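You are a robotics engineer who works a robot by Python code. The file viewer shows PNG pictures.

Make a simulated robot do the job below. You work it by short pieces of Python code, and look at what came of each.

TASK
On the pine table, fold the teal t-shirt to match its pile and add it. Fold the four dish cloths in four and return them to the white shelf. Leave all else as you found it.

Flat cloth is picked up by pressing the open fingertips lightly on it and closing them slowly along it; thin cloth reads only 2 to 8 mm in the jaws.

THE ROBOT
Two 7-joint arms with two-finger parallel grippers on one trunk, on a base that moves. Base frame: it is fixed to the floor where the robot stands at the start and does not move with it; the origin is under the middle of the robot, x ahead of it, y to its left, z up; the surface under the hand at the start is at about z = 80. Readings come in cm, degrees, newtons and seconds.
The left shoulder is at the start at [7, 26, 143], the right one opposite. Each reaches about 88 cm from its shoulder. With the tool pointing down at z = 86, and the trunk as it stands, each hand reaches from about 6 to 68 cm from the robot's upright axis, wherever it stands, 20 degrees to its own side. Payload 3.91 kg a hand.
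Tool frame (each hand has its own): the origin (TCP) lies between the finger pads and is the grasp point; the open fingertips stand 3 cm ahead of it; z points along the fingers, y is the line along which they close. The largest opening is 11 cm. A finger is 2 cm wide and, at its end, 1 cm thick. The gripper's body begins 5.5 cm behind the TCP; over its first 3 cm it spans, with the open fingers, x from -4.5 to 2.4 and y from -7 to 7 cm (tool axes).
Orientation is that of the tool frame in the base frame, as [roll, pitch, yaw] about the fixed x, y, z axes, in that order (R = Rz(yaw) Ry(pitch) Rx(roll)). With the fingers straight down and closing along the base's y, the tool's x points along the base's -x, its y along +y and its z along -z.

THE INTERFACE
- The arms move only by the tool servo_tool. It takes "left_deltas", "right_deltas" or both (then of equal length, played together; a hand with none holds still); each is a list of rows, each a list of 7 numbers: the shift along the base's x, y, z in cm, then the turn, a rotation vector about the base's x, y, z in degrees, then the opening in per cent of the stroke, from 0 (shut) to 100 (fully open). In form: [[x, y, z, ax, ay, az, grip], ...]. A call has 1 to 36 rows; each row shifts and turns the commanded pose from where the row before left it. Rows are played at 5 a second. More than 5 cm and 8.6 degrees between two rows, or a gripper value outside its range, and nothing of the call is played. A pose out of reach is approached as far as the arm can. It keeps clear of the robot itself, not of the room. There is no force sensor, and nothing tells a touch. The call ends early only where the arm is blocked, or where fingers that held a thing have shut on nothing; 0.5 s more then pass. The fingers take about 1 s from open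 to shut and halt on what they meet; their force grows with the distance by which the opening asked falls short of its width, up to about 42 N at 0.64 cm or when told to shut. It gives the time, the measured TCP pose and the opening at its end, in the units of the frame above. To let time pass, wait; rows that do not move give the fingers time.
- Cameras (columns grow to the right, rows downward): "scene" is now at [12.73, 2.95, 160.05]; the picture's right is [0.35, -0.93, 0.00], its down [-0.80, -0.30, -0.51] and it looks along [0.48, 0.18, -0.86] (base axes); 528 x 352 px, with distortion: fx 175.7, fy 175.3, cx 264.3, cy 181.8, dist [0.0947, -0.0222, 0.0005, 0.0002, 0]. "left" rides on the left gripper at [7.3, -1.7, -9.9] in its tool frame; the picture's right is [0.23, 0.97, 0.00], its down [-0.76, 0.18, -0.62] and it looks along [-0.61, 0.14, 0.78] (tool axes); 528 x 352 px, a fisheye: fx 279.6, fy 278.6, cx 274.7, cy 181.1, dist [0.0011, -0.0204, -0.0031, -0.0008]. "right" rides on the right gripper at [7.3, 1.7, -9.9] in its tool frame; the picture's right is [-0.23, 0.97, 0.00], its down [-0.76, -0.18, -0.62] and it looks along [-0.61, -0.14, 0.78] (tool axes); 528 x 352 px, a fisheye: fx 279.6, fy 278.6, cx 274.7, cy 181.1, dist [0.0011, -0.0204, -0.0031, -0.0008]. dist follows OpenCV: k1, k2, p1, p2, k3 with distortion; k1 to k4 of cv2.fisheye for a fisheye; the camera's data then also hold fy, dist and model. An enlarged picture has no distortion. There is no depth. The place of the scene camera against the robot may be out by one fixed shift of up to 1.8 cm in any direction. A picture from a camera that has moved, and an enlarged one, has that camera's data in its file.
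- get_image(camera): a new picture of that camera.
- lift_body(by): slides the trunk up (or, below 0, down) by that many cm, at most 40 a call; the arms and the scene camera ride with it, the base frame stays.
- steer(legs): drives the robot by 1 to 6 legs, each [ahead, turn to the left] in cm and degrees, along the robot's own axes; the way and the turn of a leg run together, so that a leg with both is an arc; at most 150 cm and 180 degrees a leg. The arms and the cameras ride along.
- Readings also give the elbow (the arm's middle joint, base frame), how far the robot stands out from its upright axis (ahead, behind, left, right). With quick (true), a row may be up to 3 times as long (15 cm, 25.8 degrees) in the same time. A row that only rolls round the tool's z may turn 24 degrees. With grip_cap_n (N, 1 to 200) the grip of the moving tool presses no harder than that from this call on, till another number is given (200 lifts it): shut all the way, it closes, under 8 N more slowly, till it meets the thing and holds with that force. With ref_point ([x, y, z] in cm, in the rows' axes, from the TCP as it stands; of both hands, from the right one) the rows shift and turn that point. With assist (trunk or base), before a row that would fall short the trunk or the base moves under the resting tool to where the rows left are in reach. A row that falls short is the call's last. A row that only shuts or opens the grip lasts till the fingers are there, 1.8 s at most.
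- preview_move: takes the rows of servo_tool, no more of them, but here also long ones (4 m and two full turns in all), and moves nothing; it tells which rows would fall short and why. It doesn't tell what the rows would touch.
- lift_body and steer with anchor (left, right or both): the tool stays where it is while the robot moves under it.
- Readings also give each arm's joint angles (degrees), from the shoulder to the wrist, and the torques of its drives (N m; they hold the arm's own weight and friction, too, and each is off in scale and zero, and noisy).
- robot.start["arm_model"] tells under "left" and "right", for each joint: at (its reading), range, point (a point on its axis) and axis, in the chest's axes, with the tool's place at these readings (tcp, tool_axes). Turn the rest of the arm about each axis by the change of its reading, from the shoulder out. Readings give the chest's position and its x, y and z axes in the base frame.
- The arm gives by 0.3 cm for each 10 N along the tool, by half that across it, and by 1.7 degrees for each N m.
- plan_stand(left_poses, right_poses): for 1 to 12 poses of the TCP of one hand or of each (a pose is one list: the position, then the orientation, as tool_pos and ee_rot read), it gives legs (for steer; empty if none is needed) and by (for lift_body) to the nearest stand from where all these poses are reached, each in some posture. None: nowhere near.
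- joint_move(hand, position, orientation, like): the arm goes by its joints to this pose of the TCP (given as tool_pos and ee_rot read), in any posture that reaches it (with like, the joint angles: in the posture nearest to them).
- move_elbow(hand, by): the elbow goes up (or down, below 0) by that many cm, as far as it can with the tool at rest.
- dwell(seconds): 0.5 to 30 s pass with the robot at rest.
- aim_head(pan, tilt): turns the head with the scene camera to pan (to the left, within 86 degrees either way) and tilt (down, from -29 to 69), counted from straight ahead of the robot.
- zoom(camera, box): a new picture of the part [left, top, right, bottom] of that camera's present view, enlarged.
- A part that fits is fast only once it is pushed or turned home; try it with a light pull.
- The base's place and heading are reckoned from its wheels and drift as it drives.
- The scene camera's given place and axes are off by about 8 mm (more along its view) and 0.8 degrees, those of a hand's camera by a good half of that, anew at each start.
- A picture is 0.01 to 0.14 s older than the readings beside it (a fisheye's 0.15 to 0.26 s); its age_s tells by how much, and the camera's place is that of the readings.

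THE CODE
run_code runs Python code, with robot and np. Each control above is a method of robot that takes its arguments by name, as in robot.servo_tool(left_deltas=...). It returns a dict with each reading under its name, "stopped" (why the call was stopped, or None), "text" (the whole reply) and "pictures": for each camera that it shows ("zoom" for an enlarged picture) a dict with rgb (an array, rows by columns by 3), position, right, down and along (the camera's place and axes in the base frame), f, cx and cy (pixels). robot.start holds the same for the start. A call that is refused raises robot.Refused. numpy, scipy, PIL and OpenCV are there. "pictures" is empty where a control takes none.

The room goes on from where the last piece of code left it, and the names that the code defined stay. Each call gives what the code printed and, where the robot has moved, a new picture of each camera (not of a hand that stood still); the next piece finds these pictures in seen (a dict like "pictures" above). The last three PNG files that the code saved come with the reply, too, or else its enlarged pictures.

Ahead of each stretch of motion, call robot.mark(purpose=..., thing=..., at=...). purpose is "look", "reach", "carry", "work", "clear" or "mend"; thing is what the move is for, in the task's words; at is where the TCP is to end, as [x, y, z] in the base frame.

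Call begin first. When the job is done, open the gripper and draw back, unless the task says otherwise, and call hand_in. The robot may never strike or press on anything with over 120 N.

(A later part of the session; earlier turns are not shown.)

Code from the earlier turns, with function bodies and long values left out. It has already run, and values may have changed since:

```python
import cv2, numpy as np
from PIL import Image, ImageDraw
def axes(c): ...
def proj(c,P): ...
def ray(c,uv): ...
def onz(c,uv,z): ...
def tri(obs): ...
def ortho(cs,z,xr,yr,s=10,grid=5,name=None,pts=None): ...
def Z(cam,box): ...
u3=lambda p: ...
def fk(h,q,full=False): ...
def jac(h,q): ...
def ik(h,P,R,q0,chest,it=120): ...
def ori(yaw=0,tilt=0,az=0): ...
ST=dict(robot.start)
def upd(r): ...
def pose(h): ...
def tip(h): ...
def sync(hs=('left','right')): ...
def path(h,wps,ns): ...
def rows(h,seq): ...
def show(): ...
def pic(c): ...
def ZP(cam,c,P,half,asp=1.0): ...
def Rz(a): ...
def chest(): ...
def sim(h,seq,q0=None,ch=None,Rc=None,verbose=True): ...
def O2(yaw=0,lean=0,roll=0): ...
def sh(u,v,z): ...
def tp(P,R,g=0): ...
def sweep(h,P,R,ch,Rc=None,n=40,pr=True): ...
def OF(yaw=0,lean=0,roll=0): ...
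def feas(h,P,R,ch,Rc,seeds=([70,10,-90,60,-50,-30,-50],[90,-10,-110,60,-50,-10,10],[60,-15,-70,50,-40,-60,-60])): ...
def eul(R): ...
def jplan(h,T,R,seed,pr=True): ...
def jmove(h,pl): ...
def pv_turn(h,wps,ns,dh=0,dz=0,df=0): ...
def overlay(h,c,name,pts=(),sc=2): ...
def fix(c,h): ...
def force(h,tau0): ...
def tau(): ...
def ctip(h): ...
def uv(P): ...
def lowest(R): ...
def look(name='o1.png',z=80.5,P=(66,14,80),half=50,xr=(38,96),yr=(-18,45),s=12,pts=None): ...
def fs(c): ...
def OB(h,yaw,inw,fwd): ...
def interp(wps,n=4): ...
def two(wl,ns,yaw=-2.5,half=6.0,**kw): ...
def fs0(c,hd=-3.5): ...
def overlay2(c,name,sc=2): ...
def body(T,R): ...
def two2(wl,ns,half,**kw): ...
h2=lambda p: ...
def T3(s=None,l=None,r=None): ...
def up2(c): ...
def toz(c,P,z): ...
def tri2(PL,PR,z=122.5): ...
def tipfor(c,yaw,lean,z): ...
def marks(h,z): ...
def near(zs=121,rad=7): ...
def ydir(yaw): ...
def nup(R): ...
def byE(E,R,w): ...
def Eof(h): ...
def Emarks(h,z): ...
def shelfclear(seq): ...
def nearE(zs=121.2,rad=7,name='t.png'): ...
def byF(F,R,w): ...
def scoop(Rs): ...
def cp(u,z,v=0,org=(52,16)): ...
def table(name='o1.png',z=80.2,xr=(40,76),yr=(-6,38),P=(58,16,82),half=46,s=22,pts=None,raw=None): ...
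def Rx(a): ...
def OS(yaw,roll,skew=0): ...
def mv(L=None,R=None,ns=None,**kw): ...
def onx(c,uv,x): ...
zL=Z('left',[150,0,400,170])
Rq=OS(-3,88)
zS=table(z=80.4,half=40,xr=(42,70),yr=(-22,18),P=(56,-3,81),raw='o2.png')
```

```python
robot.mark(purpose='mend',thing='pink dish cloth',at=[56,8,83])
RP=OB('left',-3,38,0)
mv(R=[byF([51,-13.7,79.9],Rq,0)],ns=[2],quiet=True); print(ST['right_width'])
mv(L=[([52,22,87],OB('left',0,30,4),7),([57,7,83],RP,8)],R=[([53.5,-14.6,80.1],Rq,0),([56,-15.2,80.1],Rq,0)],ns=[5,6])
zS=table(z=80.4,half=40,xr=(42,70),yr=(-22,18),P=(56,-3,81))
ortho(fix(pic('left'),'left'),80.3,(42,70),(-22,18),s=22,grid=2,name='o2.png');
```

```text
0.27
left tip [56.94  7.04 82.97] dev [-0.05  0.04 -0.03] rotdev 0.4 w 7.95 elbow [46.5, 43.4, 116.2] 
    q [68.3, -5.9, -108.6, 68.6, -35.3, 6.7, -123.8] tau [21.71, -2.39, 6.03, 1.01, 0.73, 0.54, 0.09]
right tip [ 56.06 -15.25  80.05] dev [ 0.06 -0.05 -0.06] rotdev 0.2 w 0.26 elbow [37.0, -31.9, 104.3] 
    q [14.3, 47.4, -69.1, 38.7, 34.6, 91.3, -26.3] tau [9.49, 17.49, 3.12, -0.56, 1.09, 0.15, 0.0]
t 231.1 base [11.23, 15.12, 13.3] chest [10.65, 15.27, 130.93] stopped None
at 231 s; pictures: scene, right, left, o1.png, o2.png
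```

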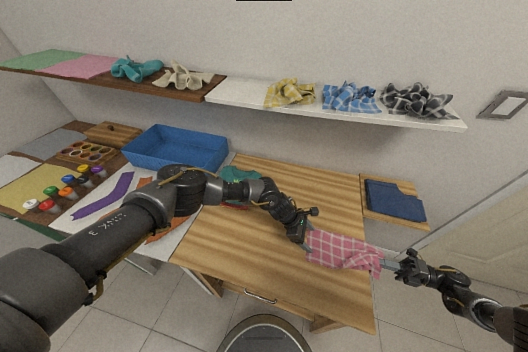

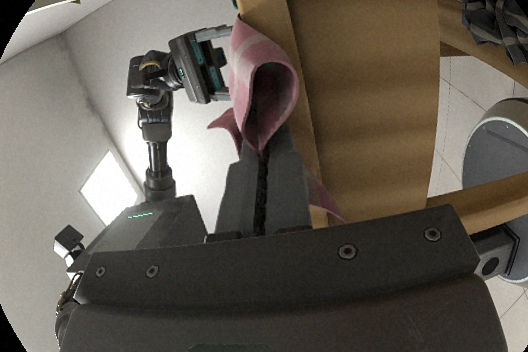

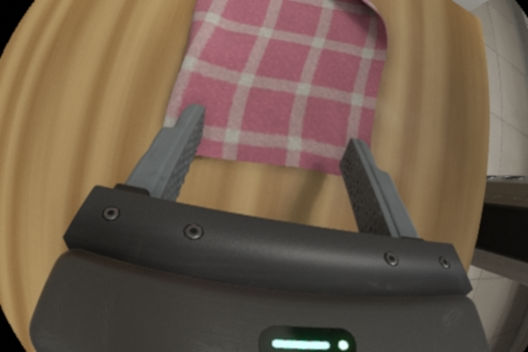

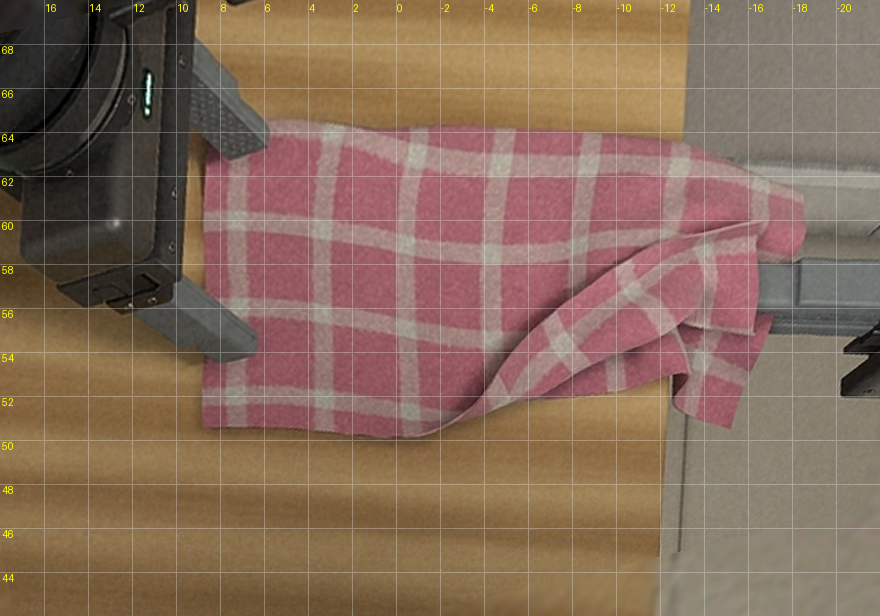

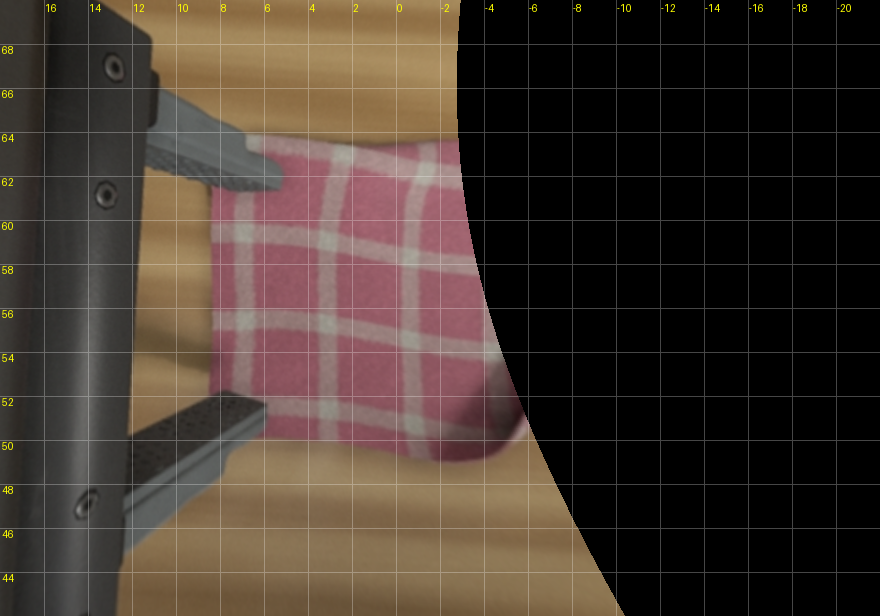

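```python
mv(L=[([56.8,4.9,80.55],RP,8),([56.8,4.9,80.55],RP,8),([56.8,7.7,80.55],RP,8)],R=[(None,None,None),(None,None,None),([56,-13.8,80.1],Rq,0)],ns=[3,1,4],quiet=True); print(tip('left'))
mv(R=[byF([56,-13.8,79.85],Rq,1.2),byF([51.3,-13.6,79.85],Rq,1.2)],ns=[2,7])
zS=table(z=80.4,half=40,xr=(42,70),yr=(-22,18),P=(56,-3,81),raw='o2.png')
```

```text
[56.74  7.4  80.83]
left tip [56.74  7.52 80.83] dev [-0.05 -0.16  0.27] rotdev 0.7 w 7.95 elbow [45.9, 43.3, 114.9] 
    q [66.2, -5.8, -110.0, 65.9, -33.2, 7.9, -126.1] tau [18.25, -1.24, 3.25, -0.43, -0.26, -0.2, 0.15]
right tip [ 51.28 -13.65  80.36] dev [-0.01 -0.08 -0.11] rotdev 0.5 w 1.23 elbow [34.8, -34.9, 106.1] 
    q [9.9, 52.8, -75.9, 52.9, 42.9, 81.1, -26.2] tau [7.19, 17.37, 3.15, -0.29, 1.17, 0.26, -0.07]
t 235.8 base [11.23, 15.12, 13.3] chest [10.59, 15.19, 130.93] stopped None
at 236 s; pictures: scene, right, left, o1.png, o2.png
```

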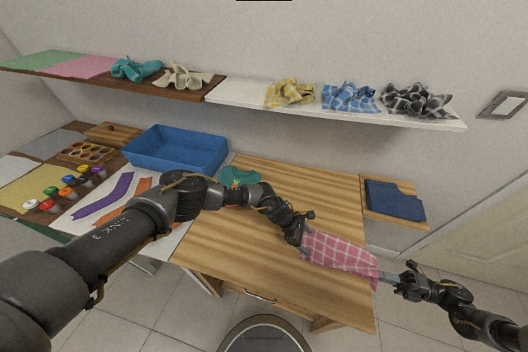

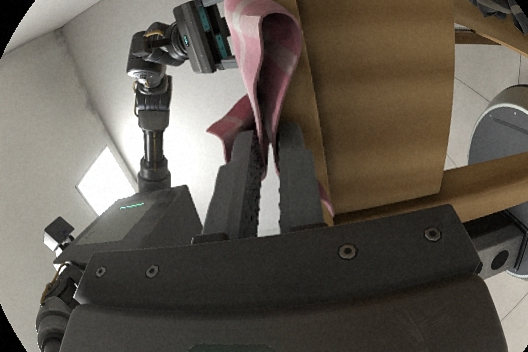

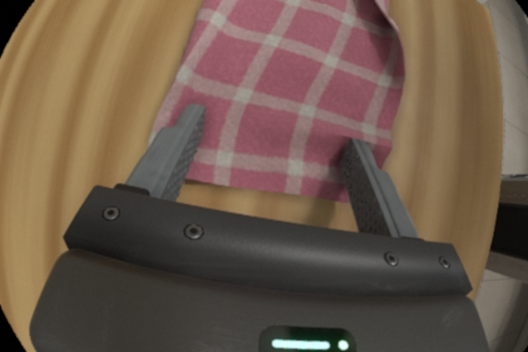

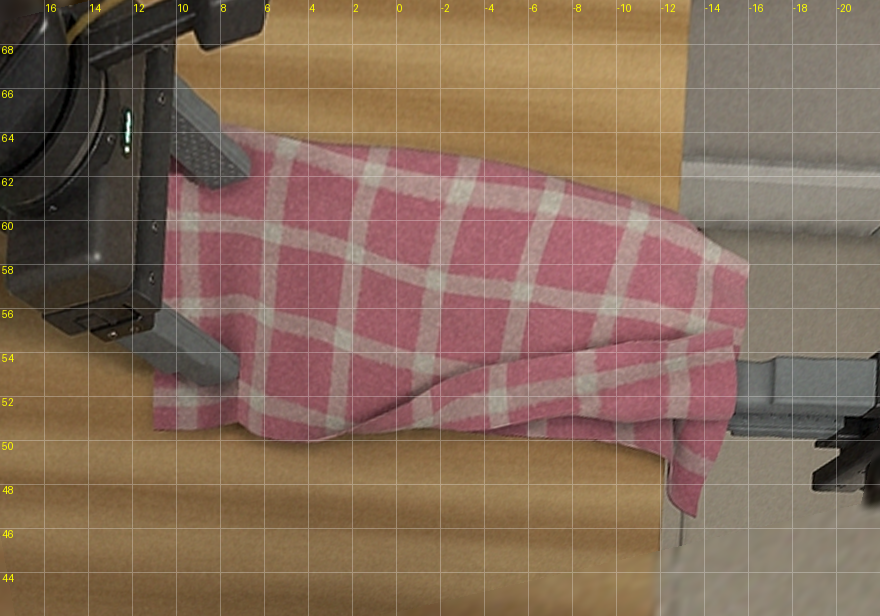

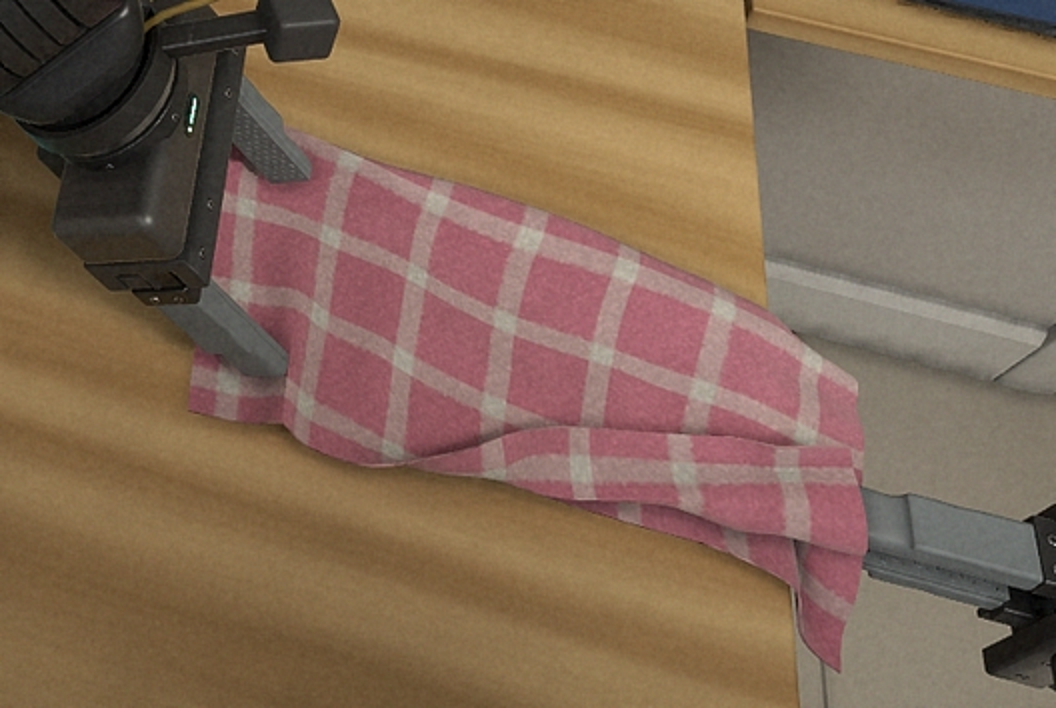

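```python
show()
```

```text
left tip [56.74  7.52 80.83] dev [-0.05 -0.16  0.27] rotdev 0.7 w 7.95 elbow [45.9, 43.3, 114.9] 
    q [66.2, -5.8, -110.0, 65.9, -33.2, 7.9, -126.1] tau [18.25, -1.24, 3.25, -0.43, -0.26, -0.2, 0.15]
right tip [ 51.28 -13.65  80.36] dev [-0.01 -0.08 -0.11] rotdev 0.5 w 1.23 elbow [34.8, -34.9, 106.1] 
    q [9.9, 52.8, -75.9, 52.9, 42.9, 81.1, -26.2] tau [7.19, 17.37, 3.15, -0.29, 1.17, 0.26, -0.07]
t 235.8 base [11.23, 15.12, 13.3] chest [10.59, 15.19, 130.93] stopped None
at 236 s; pictures: none, as the robot has not moved
```

```python
zz=table('o1.png',z=80.2,xr=(40,70),yr=(-22,16),P=(55,-5,81),half=40,s=24,raw='o2.png')
cr=pic('right'); cl=pic('left')
Image.fromarray(np.vstack([up2(cr),up2(cl)])).save('o3.png')
```

```text
at 236 s; pictures: o1.png, o2.png, o3.png
```

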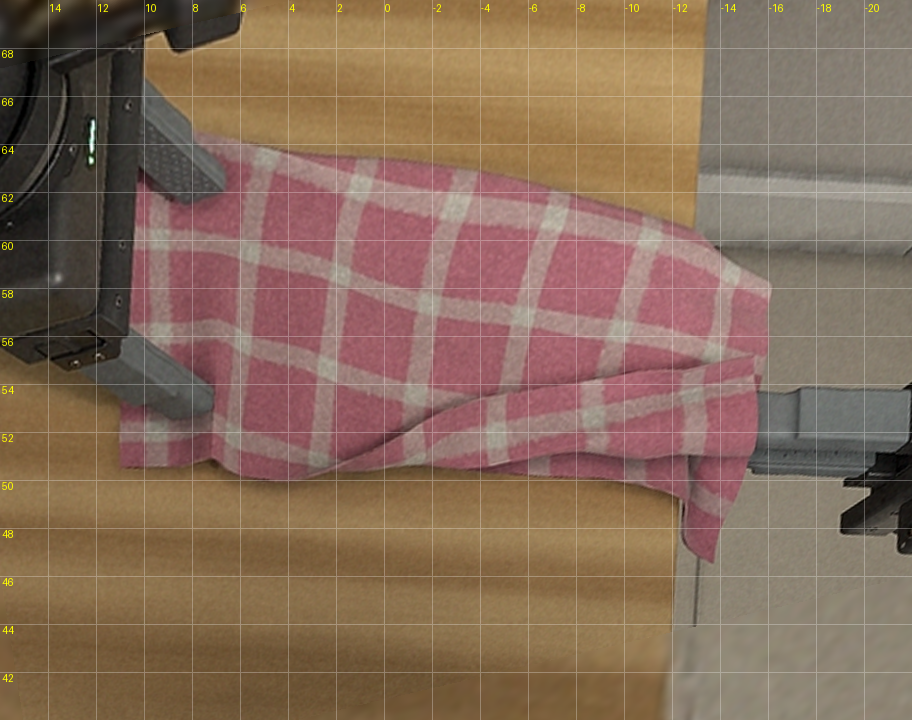

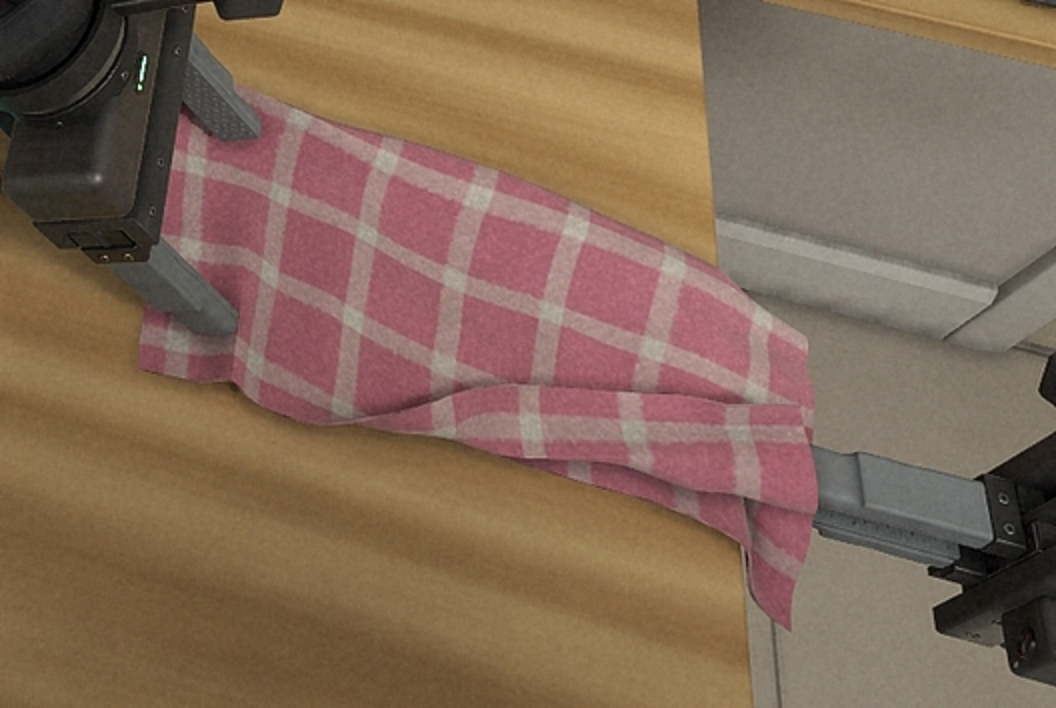

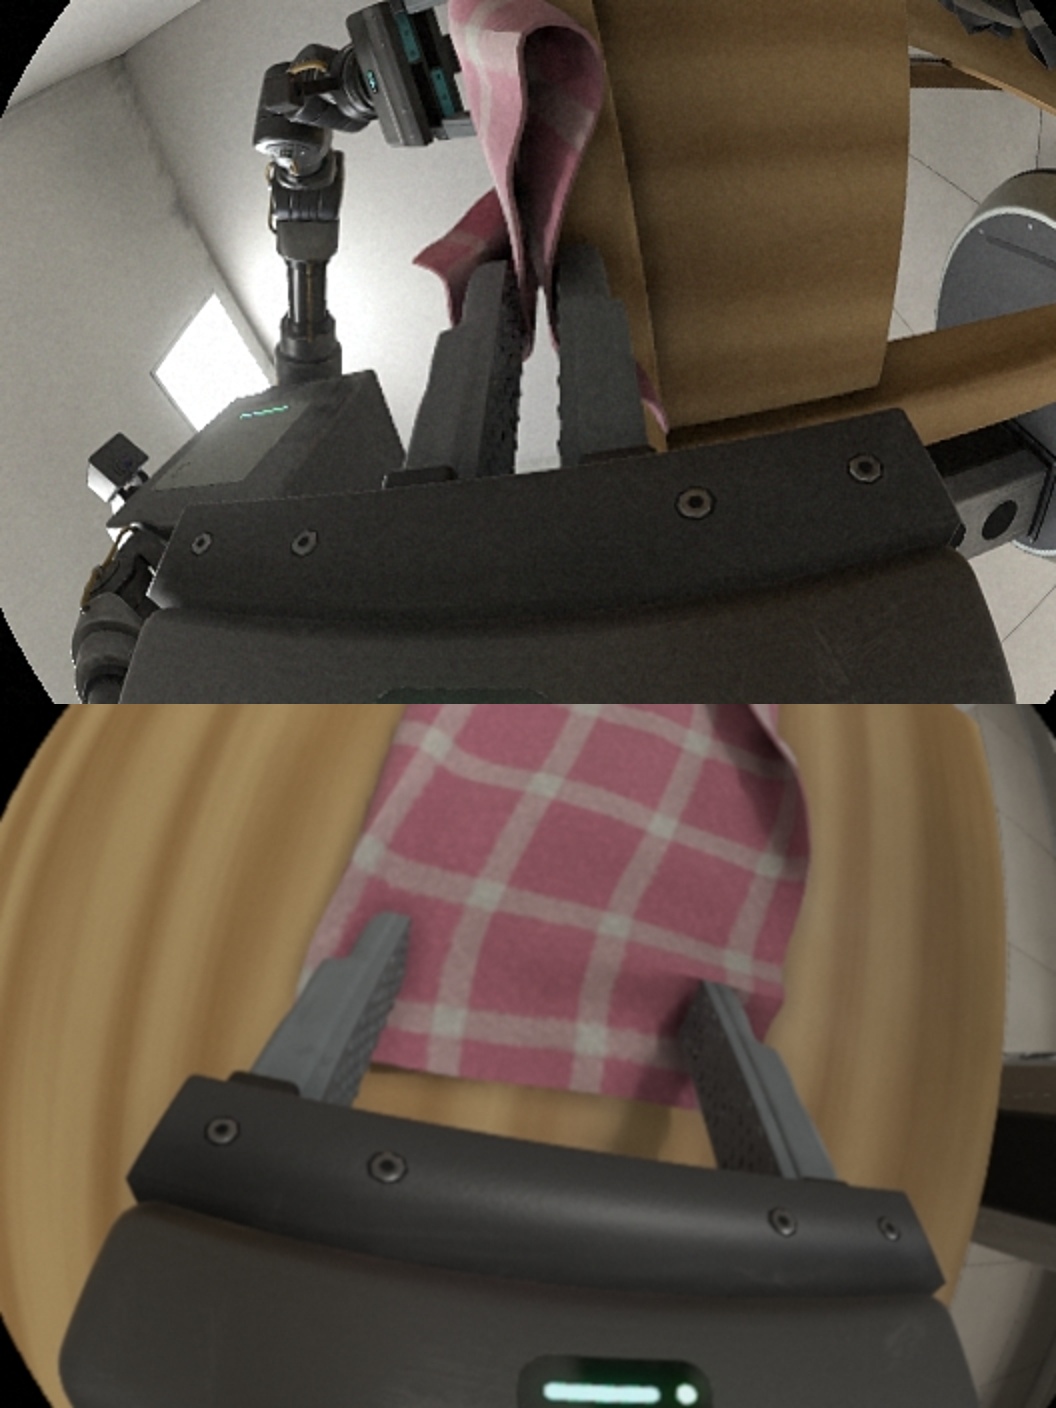

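```python
print(tri([(zz,(810/2,405/2)),(fix(cr,'right'),(414/2,262/2))]))
print(tri([(zz,(791/2,630/2)),(fix(cr,'right'),(667/2,428/2))]))
for uv in [(720,402),(630,393),(520,385),(440,400)]:
    print(uv,[onz(zz,(uv[0]/2,uv[1]/2),z)[0].round(1) for z in (82,83)])
RB=OB('left',-3,30,0)
s=mv(L=[((57.2,4,84),RP,5),((58,-6,85),RB,0.5),((57,-10.5,82.0),RB,0),((52,-10.5,82),RB,0),((45,-10.5,82),RB,0)],ns=[2,3,3,4,4],dry=True)
print([ (o[0].round(0),round(o[1],2)) for o in sim('left',s['left'])][::3])
```

```text
(array([ 53.54, -14.39,  83.18]), [0.43, 0.43])
(array([ 47.18, -15.14,  77.67]), [0.29, 0.29])
(720, 402) [array([ 53.8, -11.5,  82. ]), array([ 53.4, -11. ,  83. ])]
(630, 393) [array([53.4, -8. , 82. ]), array([52.9, -7.6, 83. ])]
(520, 385) [array([52.7, -3.8, 82. ]), array([52.3, -3.4, 83. ])]
(440, 400) [array([51.4, -0.6, 82. ]), array([51. , -0.4, 83. ])]
rows 16 max step 4.0 cm 2.7 deg left hand would fall short: row 4, 5, 6, 7, 8 (row 4: joint 2 at its end (1 is at the shoulder); short by 0.9 cm and 1.0 degrees; no clear posture reaches the last pose from here; it does with the tool turned by [-22.0, -17.0, 11.0] degrees about the base axes; with assist the robot looks for a place from which the rows are in reach)
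[(array([  68.,   -7., -109.,   67.,  -35.,    7., -124.]), np.float64(0.0)), (array([  62.,  -21.,  -92.,   51.,  -52.,   -4., -133.]), np.float64(1.26)), (array([  53.,  -21.,  -84.,   53.,  -52.,  -17., -141.]), np.float64(6.87)), (array([  49.,  -21.,  -82.,   55.,  -53.,  -21., -142.]), np.float64(6.55)), (array([  46.,  -21.,  -81.,   60.,  -54.,  -27., -141.]), np.float64(5.01)), (array([  39.,  -21.,  -80.,   65.,  -57.,  -35., -140.]), np.float64(3.54))]
at 236 s; pictures: scene
```

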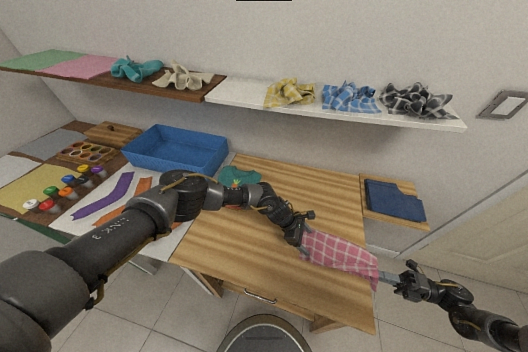

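```python
for y in (-8,-10):
  for yaw in (-15,-3,10,20):
    for inw in (45,55,62):
      for fwd in (0,-15):
        RB=OB('left',yaw,inw,fwd)
        seq=path('left',[((57.2,4,84),RP,5),((57.5,y+3,85),RB,0.5),((56,y,81.8),RB,0),((45,y,82),RB,0)],[2,3,3,6])
        o=sim('left',seq)
        print(y,yaw,inw,fwd,round(max(a[1] for a in o),2),round(min(a[0][1] for a in o),1),round(min(a[0][6] for a in o)),round(lowest(RB),1))
```

```text
-8 -15 45 0 4.38 -21.0 -146 2.8
-8 -15 45 -15 7.48 -21.0 -131 0.9
-8 -15 55 0 3.6 -21.0 -141 1.2
-8 -15 55 -15 6.1 -21.0 -129 -0.7
-8 -15 62 0 3.44 -21.0 -137 0.0
-8 -15 62 -15 5.48 -21.0 -126 -1.8
-8 -3 45 0 1.98 -21.0 -140 2.8
-8 -3 45 -15 4.73 -21.0 -127 0.9
-8 -3 55 0 0.84 -21.0 -136 1.2
-8 -3 55 -15 3.13 -21.0 -124 -0.7
-8 -3 62 0 0.55 -21.0 -134 0.0
-8 -3 62 -15 2.36 -21.0 -124 -1.8
-8 10 45 0 0.02 -21.0 -133 2.8
-8 10 45 -15 1.98 -21.0 -124 0.9
-8 10 55 0 0.02 -17.5 -125 1.2
-8 10 55 -15 0.19 -21.0 -124 -0.7
-8 10 62 0 0.02 -15.7 -132 0.0
-8 10 62 -15 0.01 -19.1 -124 -1.8
-8 20 45 0 0.02 -20.3 -124 2.8
-8 20 45 -15 0.28 -21.0 -124 0.9
-8 20 55 0 0.02 -15.6 -124 1.2
-8 20 55 -15 0.02 -16.8 -124 -0.7
-8 20 62 0 0.02 -13.6 -132 0.0
-8 20 62 -15 0.02 -14.6 -124 -1.8
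-10 -15 45 0 5.7 -21.0 -149 2.8
-10 -15 45 -15 8.83 -21.0 -127 0.9
-10 -15 55 0 4.87 -21.0 -145 1.2
-10 -15 55 -15 7.33 -21.0 -130 -0.7
-10 -15 62 0 4.68 -21.0 -142 0.0
-10 -15 62 -15 6.68 -21.0 -127 -1.8
-10 -3 45 0 3.42 -21.0 -144 2.8
-10 -3 45 -15 6.05 -21.0 -127 0.9
-10 -3 55 0 2.16 -21.0 -140 1.2
-10 -3 55 -15 4.4 -21.0 -126 -0.7
-10 -3 62 0 1.81 -21.0 -137 0.0
-10 -3 62 -15 3.65 -21.0 -124 -1.8
-10 10 45 0 1.47 -21.0 -138 2.8
-10 10 45 -15 3.4 -21.0 -124 0.9
-10 10 55 0 0.02 -21.0 -127 1.2
-10 10 55 -15 1.51 -21.0 -124 -0.7
-10 10 62 0 0.02 -19.4 -132 0.0
-10 10 62 -15 0.72 -21.0 -124 -1.8
-10 20 45 0 0.56 -21.0 -136 2.8
-10 20 45 -15 1.7 -21.0 -124 0.9
-10 20 55 0 0.02 -19.0 -124 1.2
-10 20 55 -15 0.01 -20.5 -124 -0.7
-10 20 62 0 0.02 -17.0 -132 0.0
-10 20 62 -15 0.01 -18.2 -124 -1.8
at 236 s; pictures: none, as the robot has not moved
```

```python
robot.mark(purpose='mend',thing='pink dish cloth',at=[56,-8,83.5])
RB=OB('left',10,58,0)
mv(R=[(None,None,0)],ns=[1],quiet=True)
mv(L=[((57.0,6.5,84),OB('left',0,42,0),7),((57.5,-4,85.5),OB('left',8,54,0),1.5),((56.6,-10.3,82.3),RB,0)],ns=[2,3,3])
zz=table('o1.png',z=80.2,xr=(40,70),yr=(-22,16),P=(55,-5,81),half=40,s=24,raw='o2.png')
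cr=pic('right'); cl=pic('left')
Image.fromarray(np.vstack([up2(cr),up2(cl)])).save('o3.png')
```

```text
Traceback (most recent call last):
  File "code110", line 4, in <module>
    mv(L=[((57.0,6.5,84),OB('left',0,42,0),7),((57.5,-4,85.5),OB('left',8,54,0),1.5),((56.6,-10.3,82.3),RB,0)],ns=[2,3,3])
    ~~^^^^^^^^^^^^^^^^^^^^^^^^^^^^^^^^^^^^^^^^^^^^^^^^^^^^^^^^^^^^^^^^^^^^^^^^^^^^^^^^^^^^^^^^^^^^^^^^^^^^^^^^^^^^^^^^^^^^
  File "code93", line 13, in mv
    return _mv(L=L,R=R,ns=ns,**kw)
  File "code10", line 39, in mv
    if 'fall short' in pv and 'would fall short' in pv and not kw.pop('force',False): raise RuntimeError(pv)
                                                                                      ^^^^^^^^^^^^^^^^^^^^^^
RuntimeError: left hand would fall short: row 8 (row 8: the arm would meet the robot's body; short by 1.5 cm and 1.0 degrees; the last pose is in reach with the trunk moved by -5.0 cm; with assist the robot looks for a place from which the rows are in reach)
at 237 s; pictures: scene, right
```

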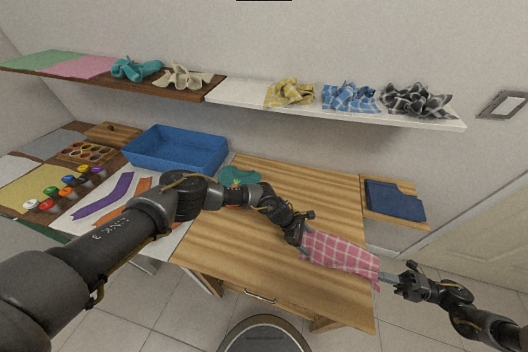

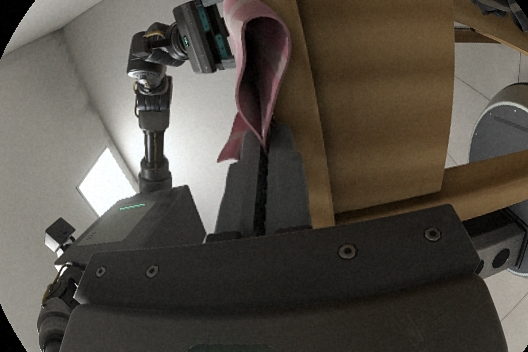

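```python
show()
def pv(L=None,R=None,ns=None):
    import io,contextlib
    b=io.StringIO()
    with contextlib.redirect_stdout(b): s=mv(L=L,R=R,ns=ns,dry=True)
    return b.getvalue().strip()
for y in (-8,-9.5):
  for yaw,inw in ((10,58),(20,55),(20,62),(30,55),(10,50)):
    RB=OB('left',yaw,inw,0)
    print(y,yaw,inw,pv(L=[((57.0,6.5,84),OB('left',0,42,0),7),((57.5,-3,85.5),OB('left',yaw*.8,inw-4,0),1.5),((56,y,82),RB,0),((50,y,82.8),RB,0),((45,y,82),RB,0)],ns=[2,3,3,3,3])[:230])
zz=table('o1.png',z=80.2,xr=(40,70),yr=(-22,16),P=(55,-5,81),half=40,s=24,raw='o2.png')
```

```text
left tip [56.74  7.52 80.83] dev [-0.05 -0.16  0.27] rotdev 0.7 w 7.95 elbow [45.9, 43.3, 114.9] 
    q [66.2, -5.8, -110.0, 65.9, -33.2, 7.9, -126.1] tau [18.73, -0.96, 3.42, -0.1, -0.19, -0.23, 0.09]
right tip [ 51.26 -13.69  80.39] dev [-0.03 -0.12 -0.08] rotdev 0.6 w 0.26 elbow [34.8, -35.0, 106.2] 
    q [9.9, 53.0, -76.1, 53.2, 42.8, 80.9, -26.0] tau [7.23, 16.95, 3.19, -0.81, 1.09, 0.3, -0.06]
t 236.7 base [11.23, 15.12, 13.3] chest [10.61, 15.2, 130.93] stopped None
-8 10 58 rows 14 max step 3.8 cm 4.8 deg every row is in reach
-8 20 55 rows 14 max step 3.8 cm 6.1 deg every row is in reach
-8 20 62 rows 14 max step 3.7 cm 7.5 deg every row is in reach
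-8 30 55 rows 15 max step 2.9 cm 6.4 deg every row is in reach
-8 10 50 rows 14 max step 3.9 cm 3.0 deg every row is in reach
-9.5 10 58 rows 14 max step 3.7 cm 4.8 deg left hand would fall short: row 8 (row 8: the arm would meet the robot's body; short by 0.6 cm and 1.0 degrees; another posture of the arm reaches the last pose; with assist the robot looks for a pl
-9.5 20 55 rows 14 max step 3.7 cm 6.1 deg every row is in reach
-9.5 20 62 rows 14 max step 3.7 cm 7.5 deg every row is in reach
-9.5 30 55 rows 15 max step 3.2 cm 6.4 deg left hand would fall short: row 9 (row 9: the arm would meet the robot's body; short by 0.4 cm and 1.0 degrees; another posture of the arm reaches the last pose; with assist the robot looks for a pl
-9.5 10 50 rows 14 max step 3.8 cm 3.0 deg left hand would fall short: row 7, 8 (row 7: the arm would meet the robot's body; short by 0.5 cm and 0.0 degrees; another posture of the arm reaches the last pose; with assist the robot looks for a
at 237 s; pictures: scene, o1.png, o2.png
```

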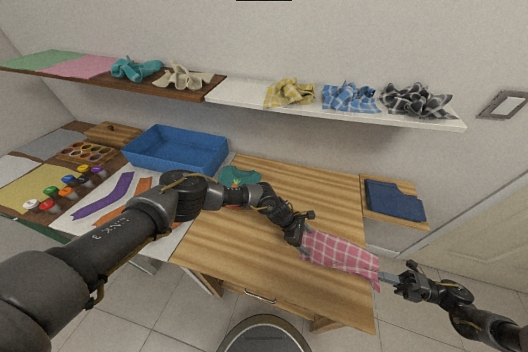

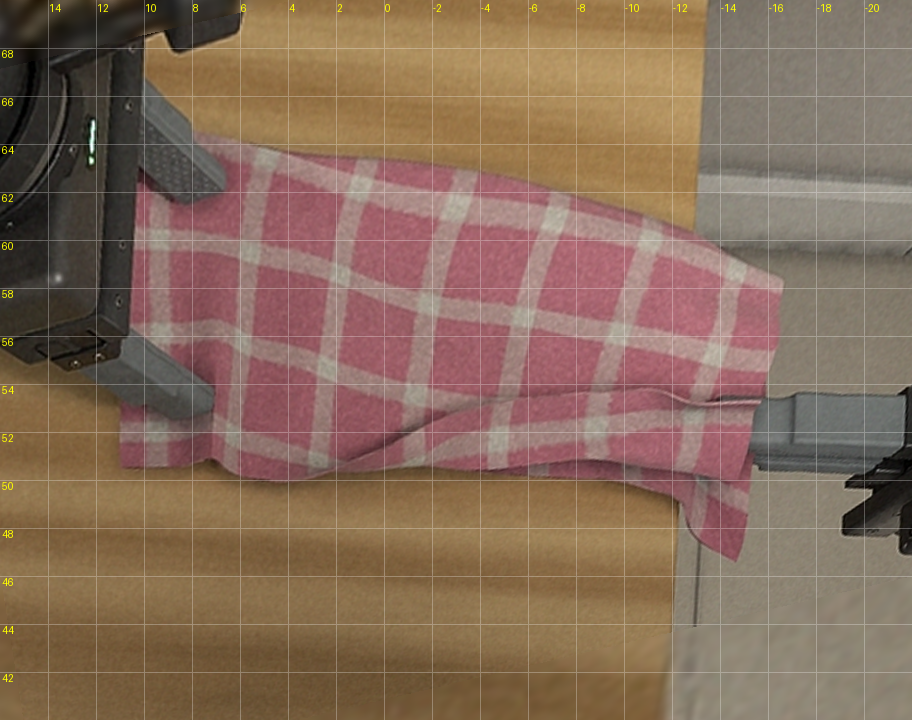

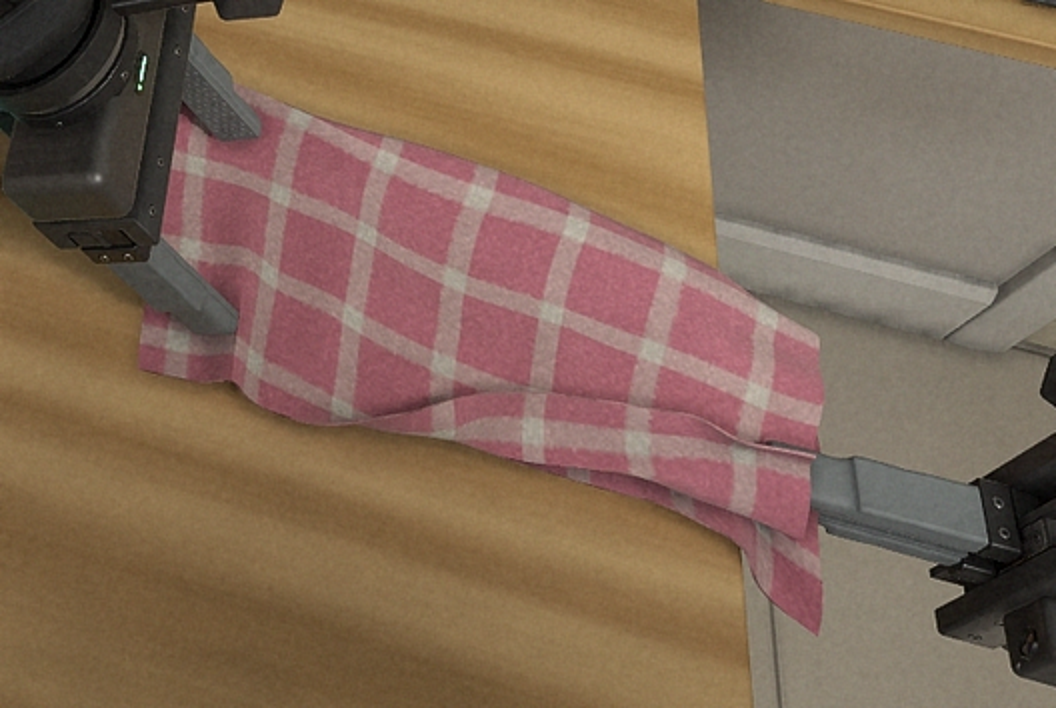

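```python
robot.mark(purpose='mend',thing='pink dish cloth',at=[45,-7,86])
RB=OB('left',20,55,0); y=-9.5
mv(L=[((57.0,6.5,84),OB('left',0,42,0),7),((57.5,-3,85.5),OB('left',16,51,0),1.0),((55.6,y,82.0),RB,0),((53.5,y,81.8),RB,0),((50.3,y,82.2),RB,0),((47,y,81.8),RB,0),((44.5,y+0.5,82.2),RB,0),((45,-3,86),RB,0)],ns=[2,3,4,2,3,3,2,3])
zz=table('o1.png',z=80.2,xr=(40,70),yr=(-22,16),P=(55,-5,81),half=40,s=24,raw='o2.png')
cr=pic('right'); cl=pic('left')
Image.fromarray(np.vstack([up2(cr),up2(cl)])).save('o3.png')
```

```text
left tip [44.93 -2.96 85.96] dev [-0.06  0.04 -0.03] rotdev 0.5 w 0.0 elbow [40.0, 44.2, 105.9] 
    q [49.8, -2.5, -108.2, 96.1, -7.8, -34.4, -120.3] tau [13.9, -4.86, 5.46, 3.64, 0.93, 0.63, -0.04]
right tip [ 51.28 -13.65  80.37] dev [-0.01 -0.08 -0.1 ] rotdev 0.6 w 0.26 elbow [34.8, -35.0, 106.2] 
    q [9.9, 53.0, -76.1, 53.2, 42.8, 80.9, -26.0] tau [8.58, 17.64, 3.09, 0.15, 1.2, 0.17, -0.09]
t 241.7 base [11.23, 15.12, 13.3] chest [10.67, 15.25, 130.93] stopped None
at 242 s; pictures: scene, left, o1.png, o2.png, o3.png
```

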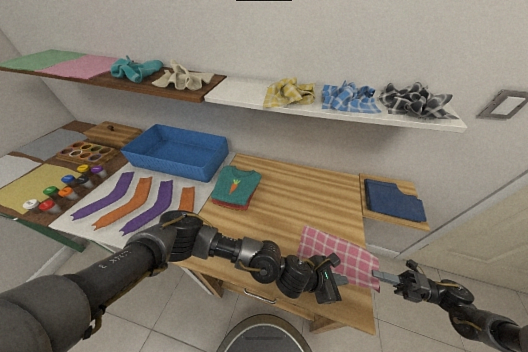

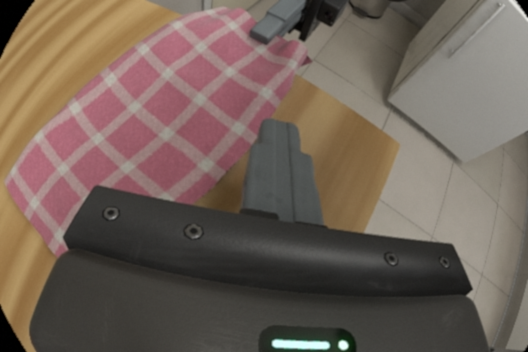

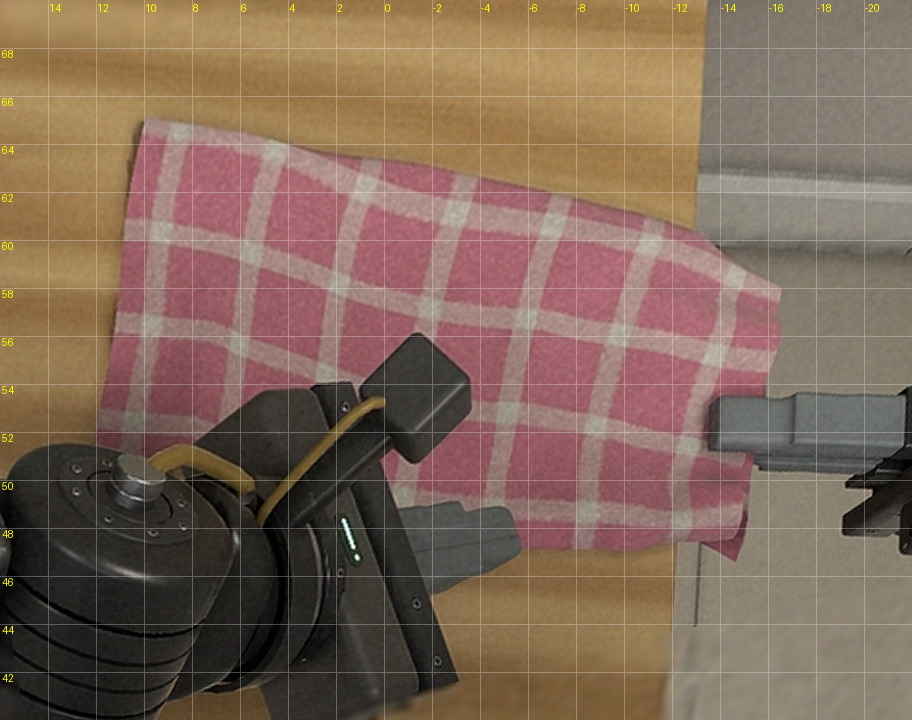

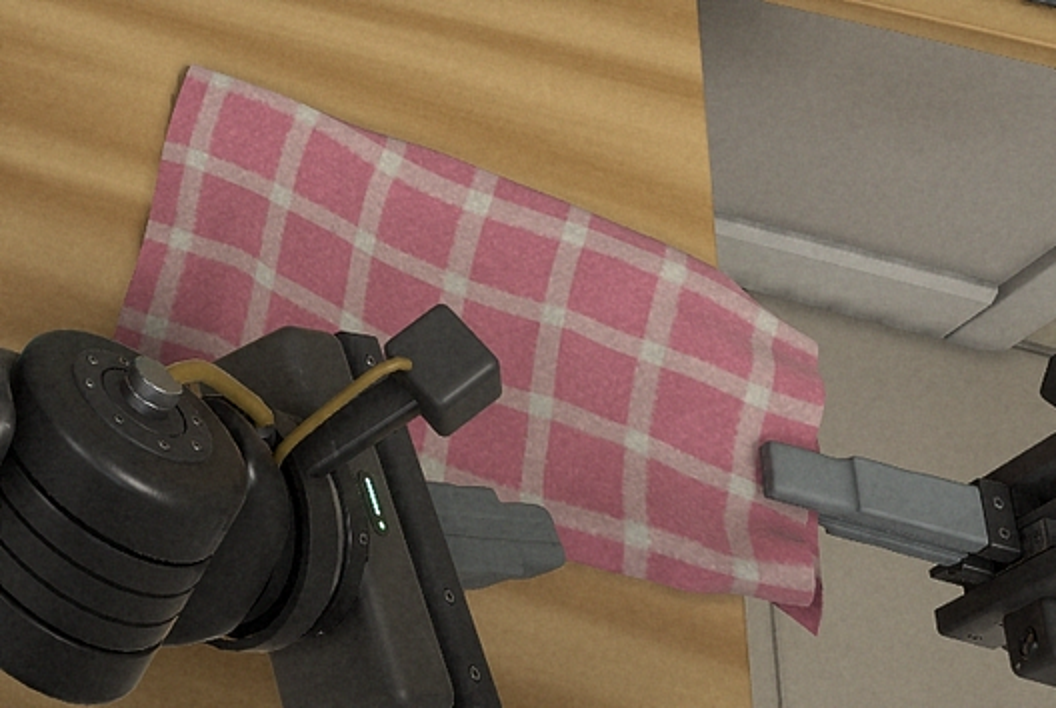

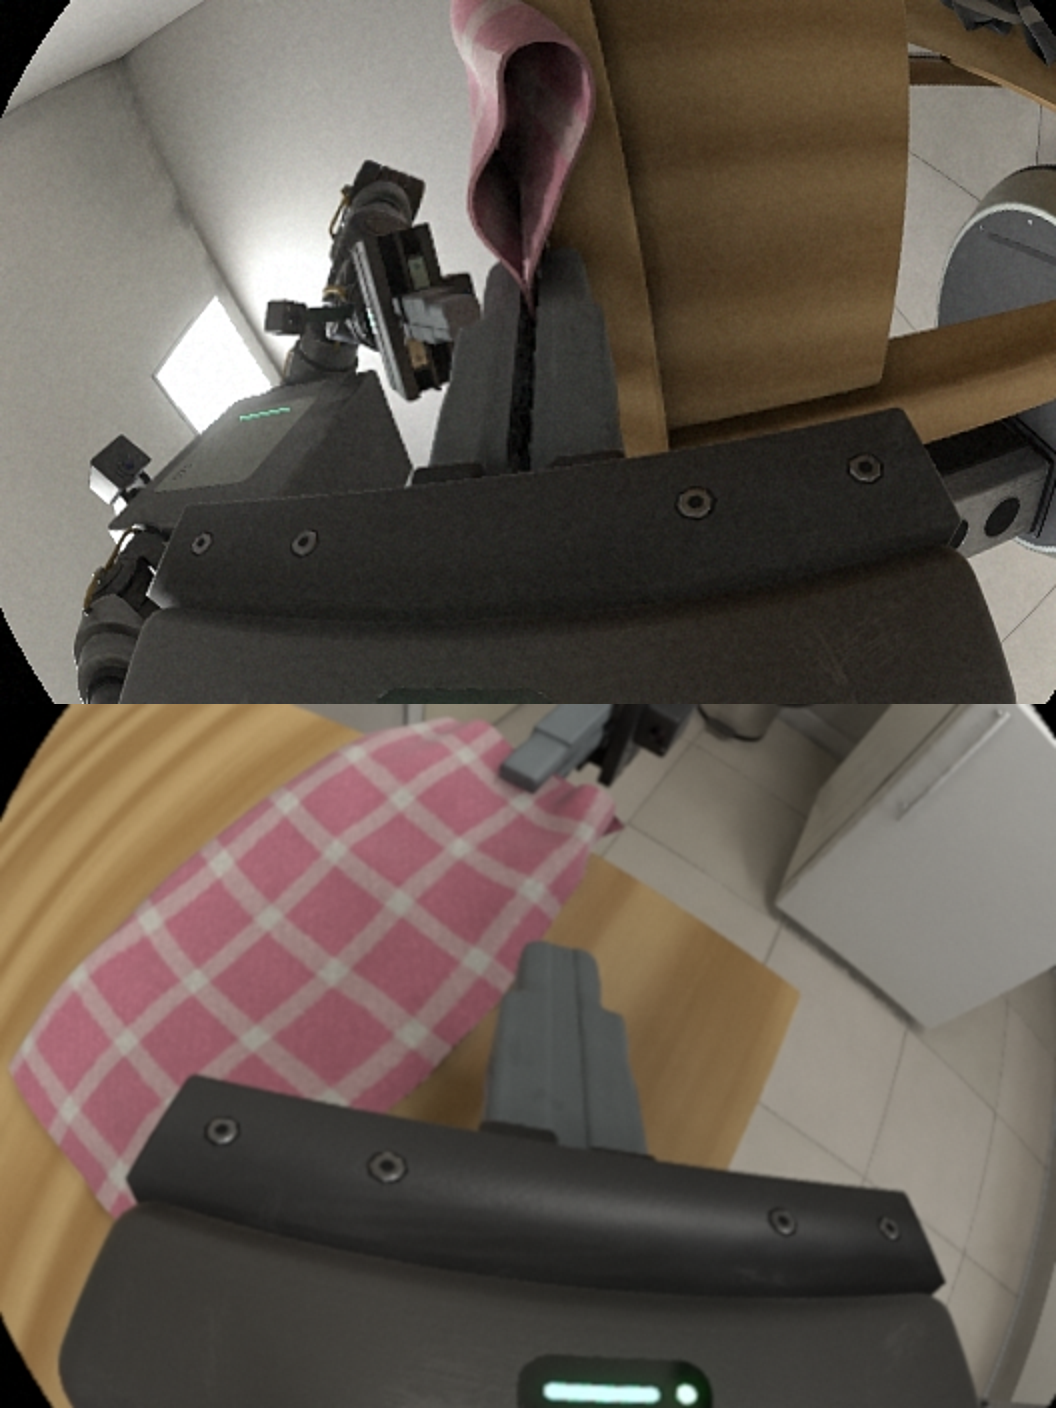

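```python
robot.mark(purpose='work',thing='pink dish cloth',at=[50.8,-23,93])
X=lambda y:51.3+0.052*(y+13.65)
mv(L=[((44,6,91),OB('left',15,45,0),0),((44,20,96),OB('left',8,35,10),2),((45,36,99),OB('left',0,25,20),5)],
   R=[((X(-18),-18,81.4),OS(-3,72),0),((X(-21.5),-21.5,85),OS(-3,48),0),((X(-22.3),-22.3,90.3),OS(-3,18),0)],ns=[4,4,5])
zz=table('o1.png',z=80.2,xr=(40,70),yr=(-26,12),P=(55,-12,83),half=40,s=24,raw='o2.png')
cr=pic('right'); cl=pic('left')
Image.fromarray(np.vstack([up2(cr),up2(cl)])).save('o3.png')
```

```text
left tip [44.94 36.   98.93] dev [-0.05  0.01 -0.07] rotdev 0.3 w 4.99 elbow [34.7, 72.2, 128.3] 
    q [86.3, 43.5, -104.5, 140.9, -49.9, -27.8, -112.8] tau [16.3, 0.08, 5.31, 0.99, 0.58, -0.02, 0.17]
right tip [ 50.77 -22.31  90.27] dev [-0.08 -0.02 -0.03] rotdev 0.3 w 0.26 elbow [34.3, -44.8, 129.5] 
    q [80.5, 90.5, -111.1, 120.9, -50.7, -1.4, -48.9] tau [8.86, 4.38, 6.93, 0.21, 0.38, 0.17, 0.02]
t 245.8 base [11.23, 15.12, 13.3] chest [10.68, 15.19, 130.97] stopped None
at 246 s; pictures: scene, right, left, o1.png, o2.png, o3.png
```

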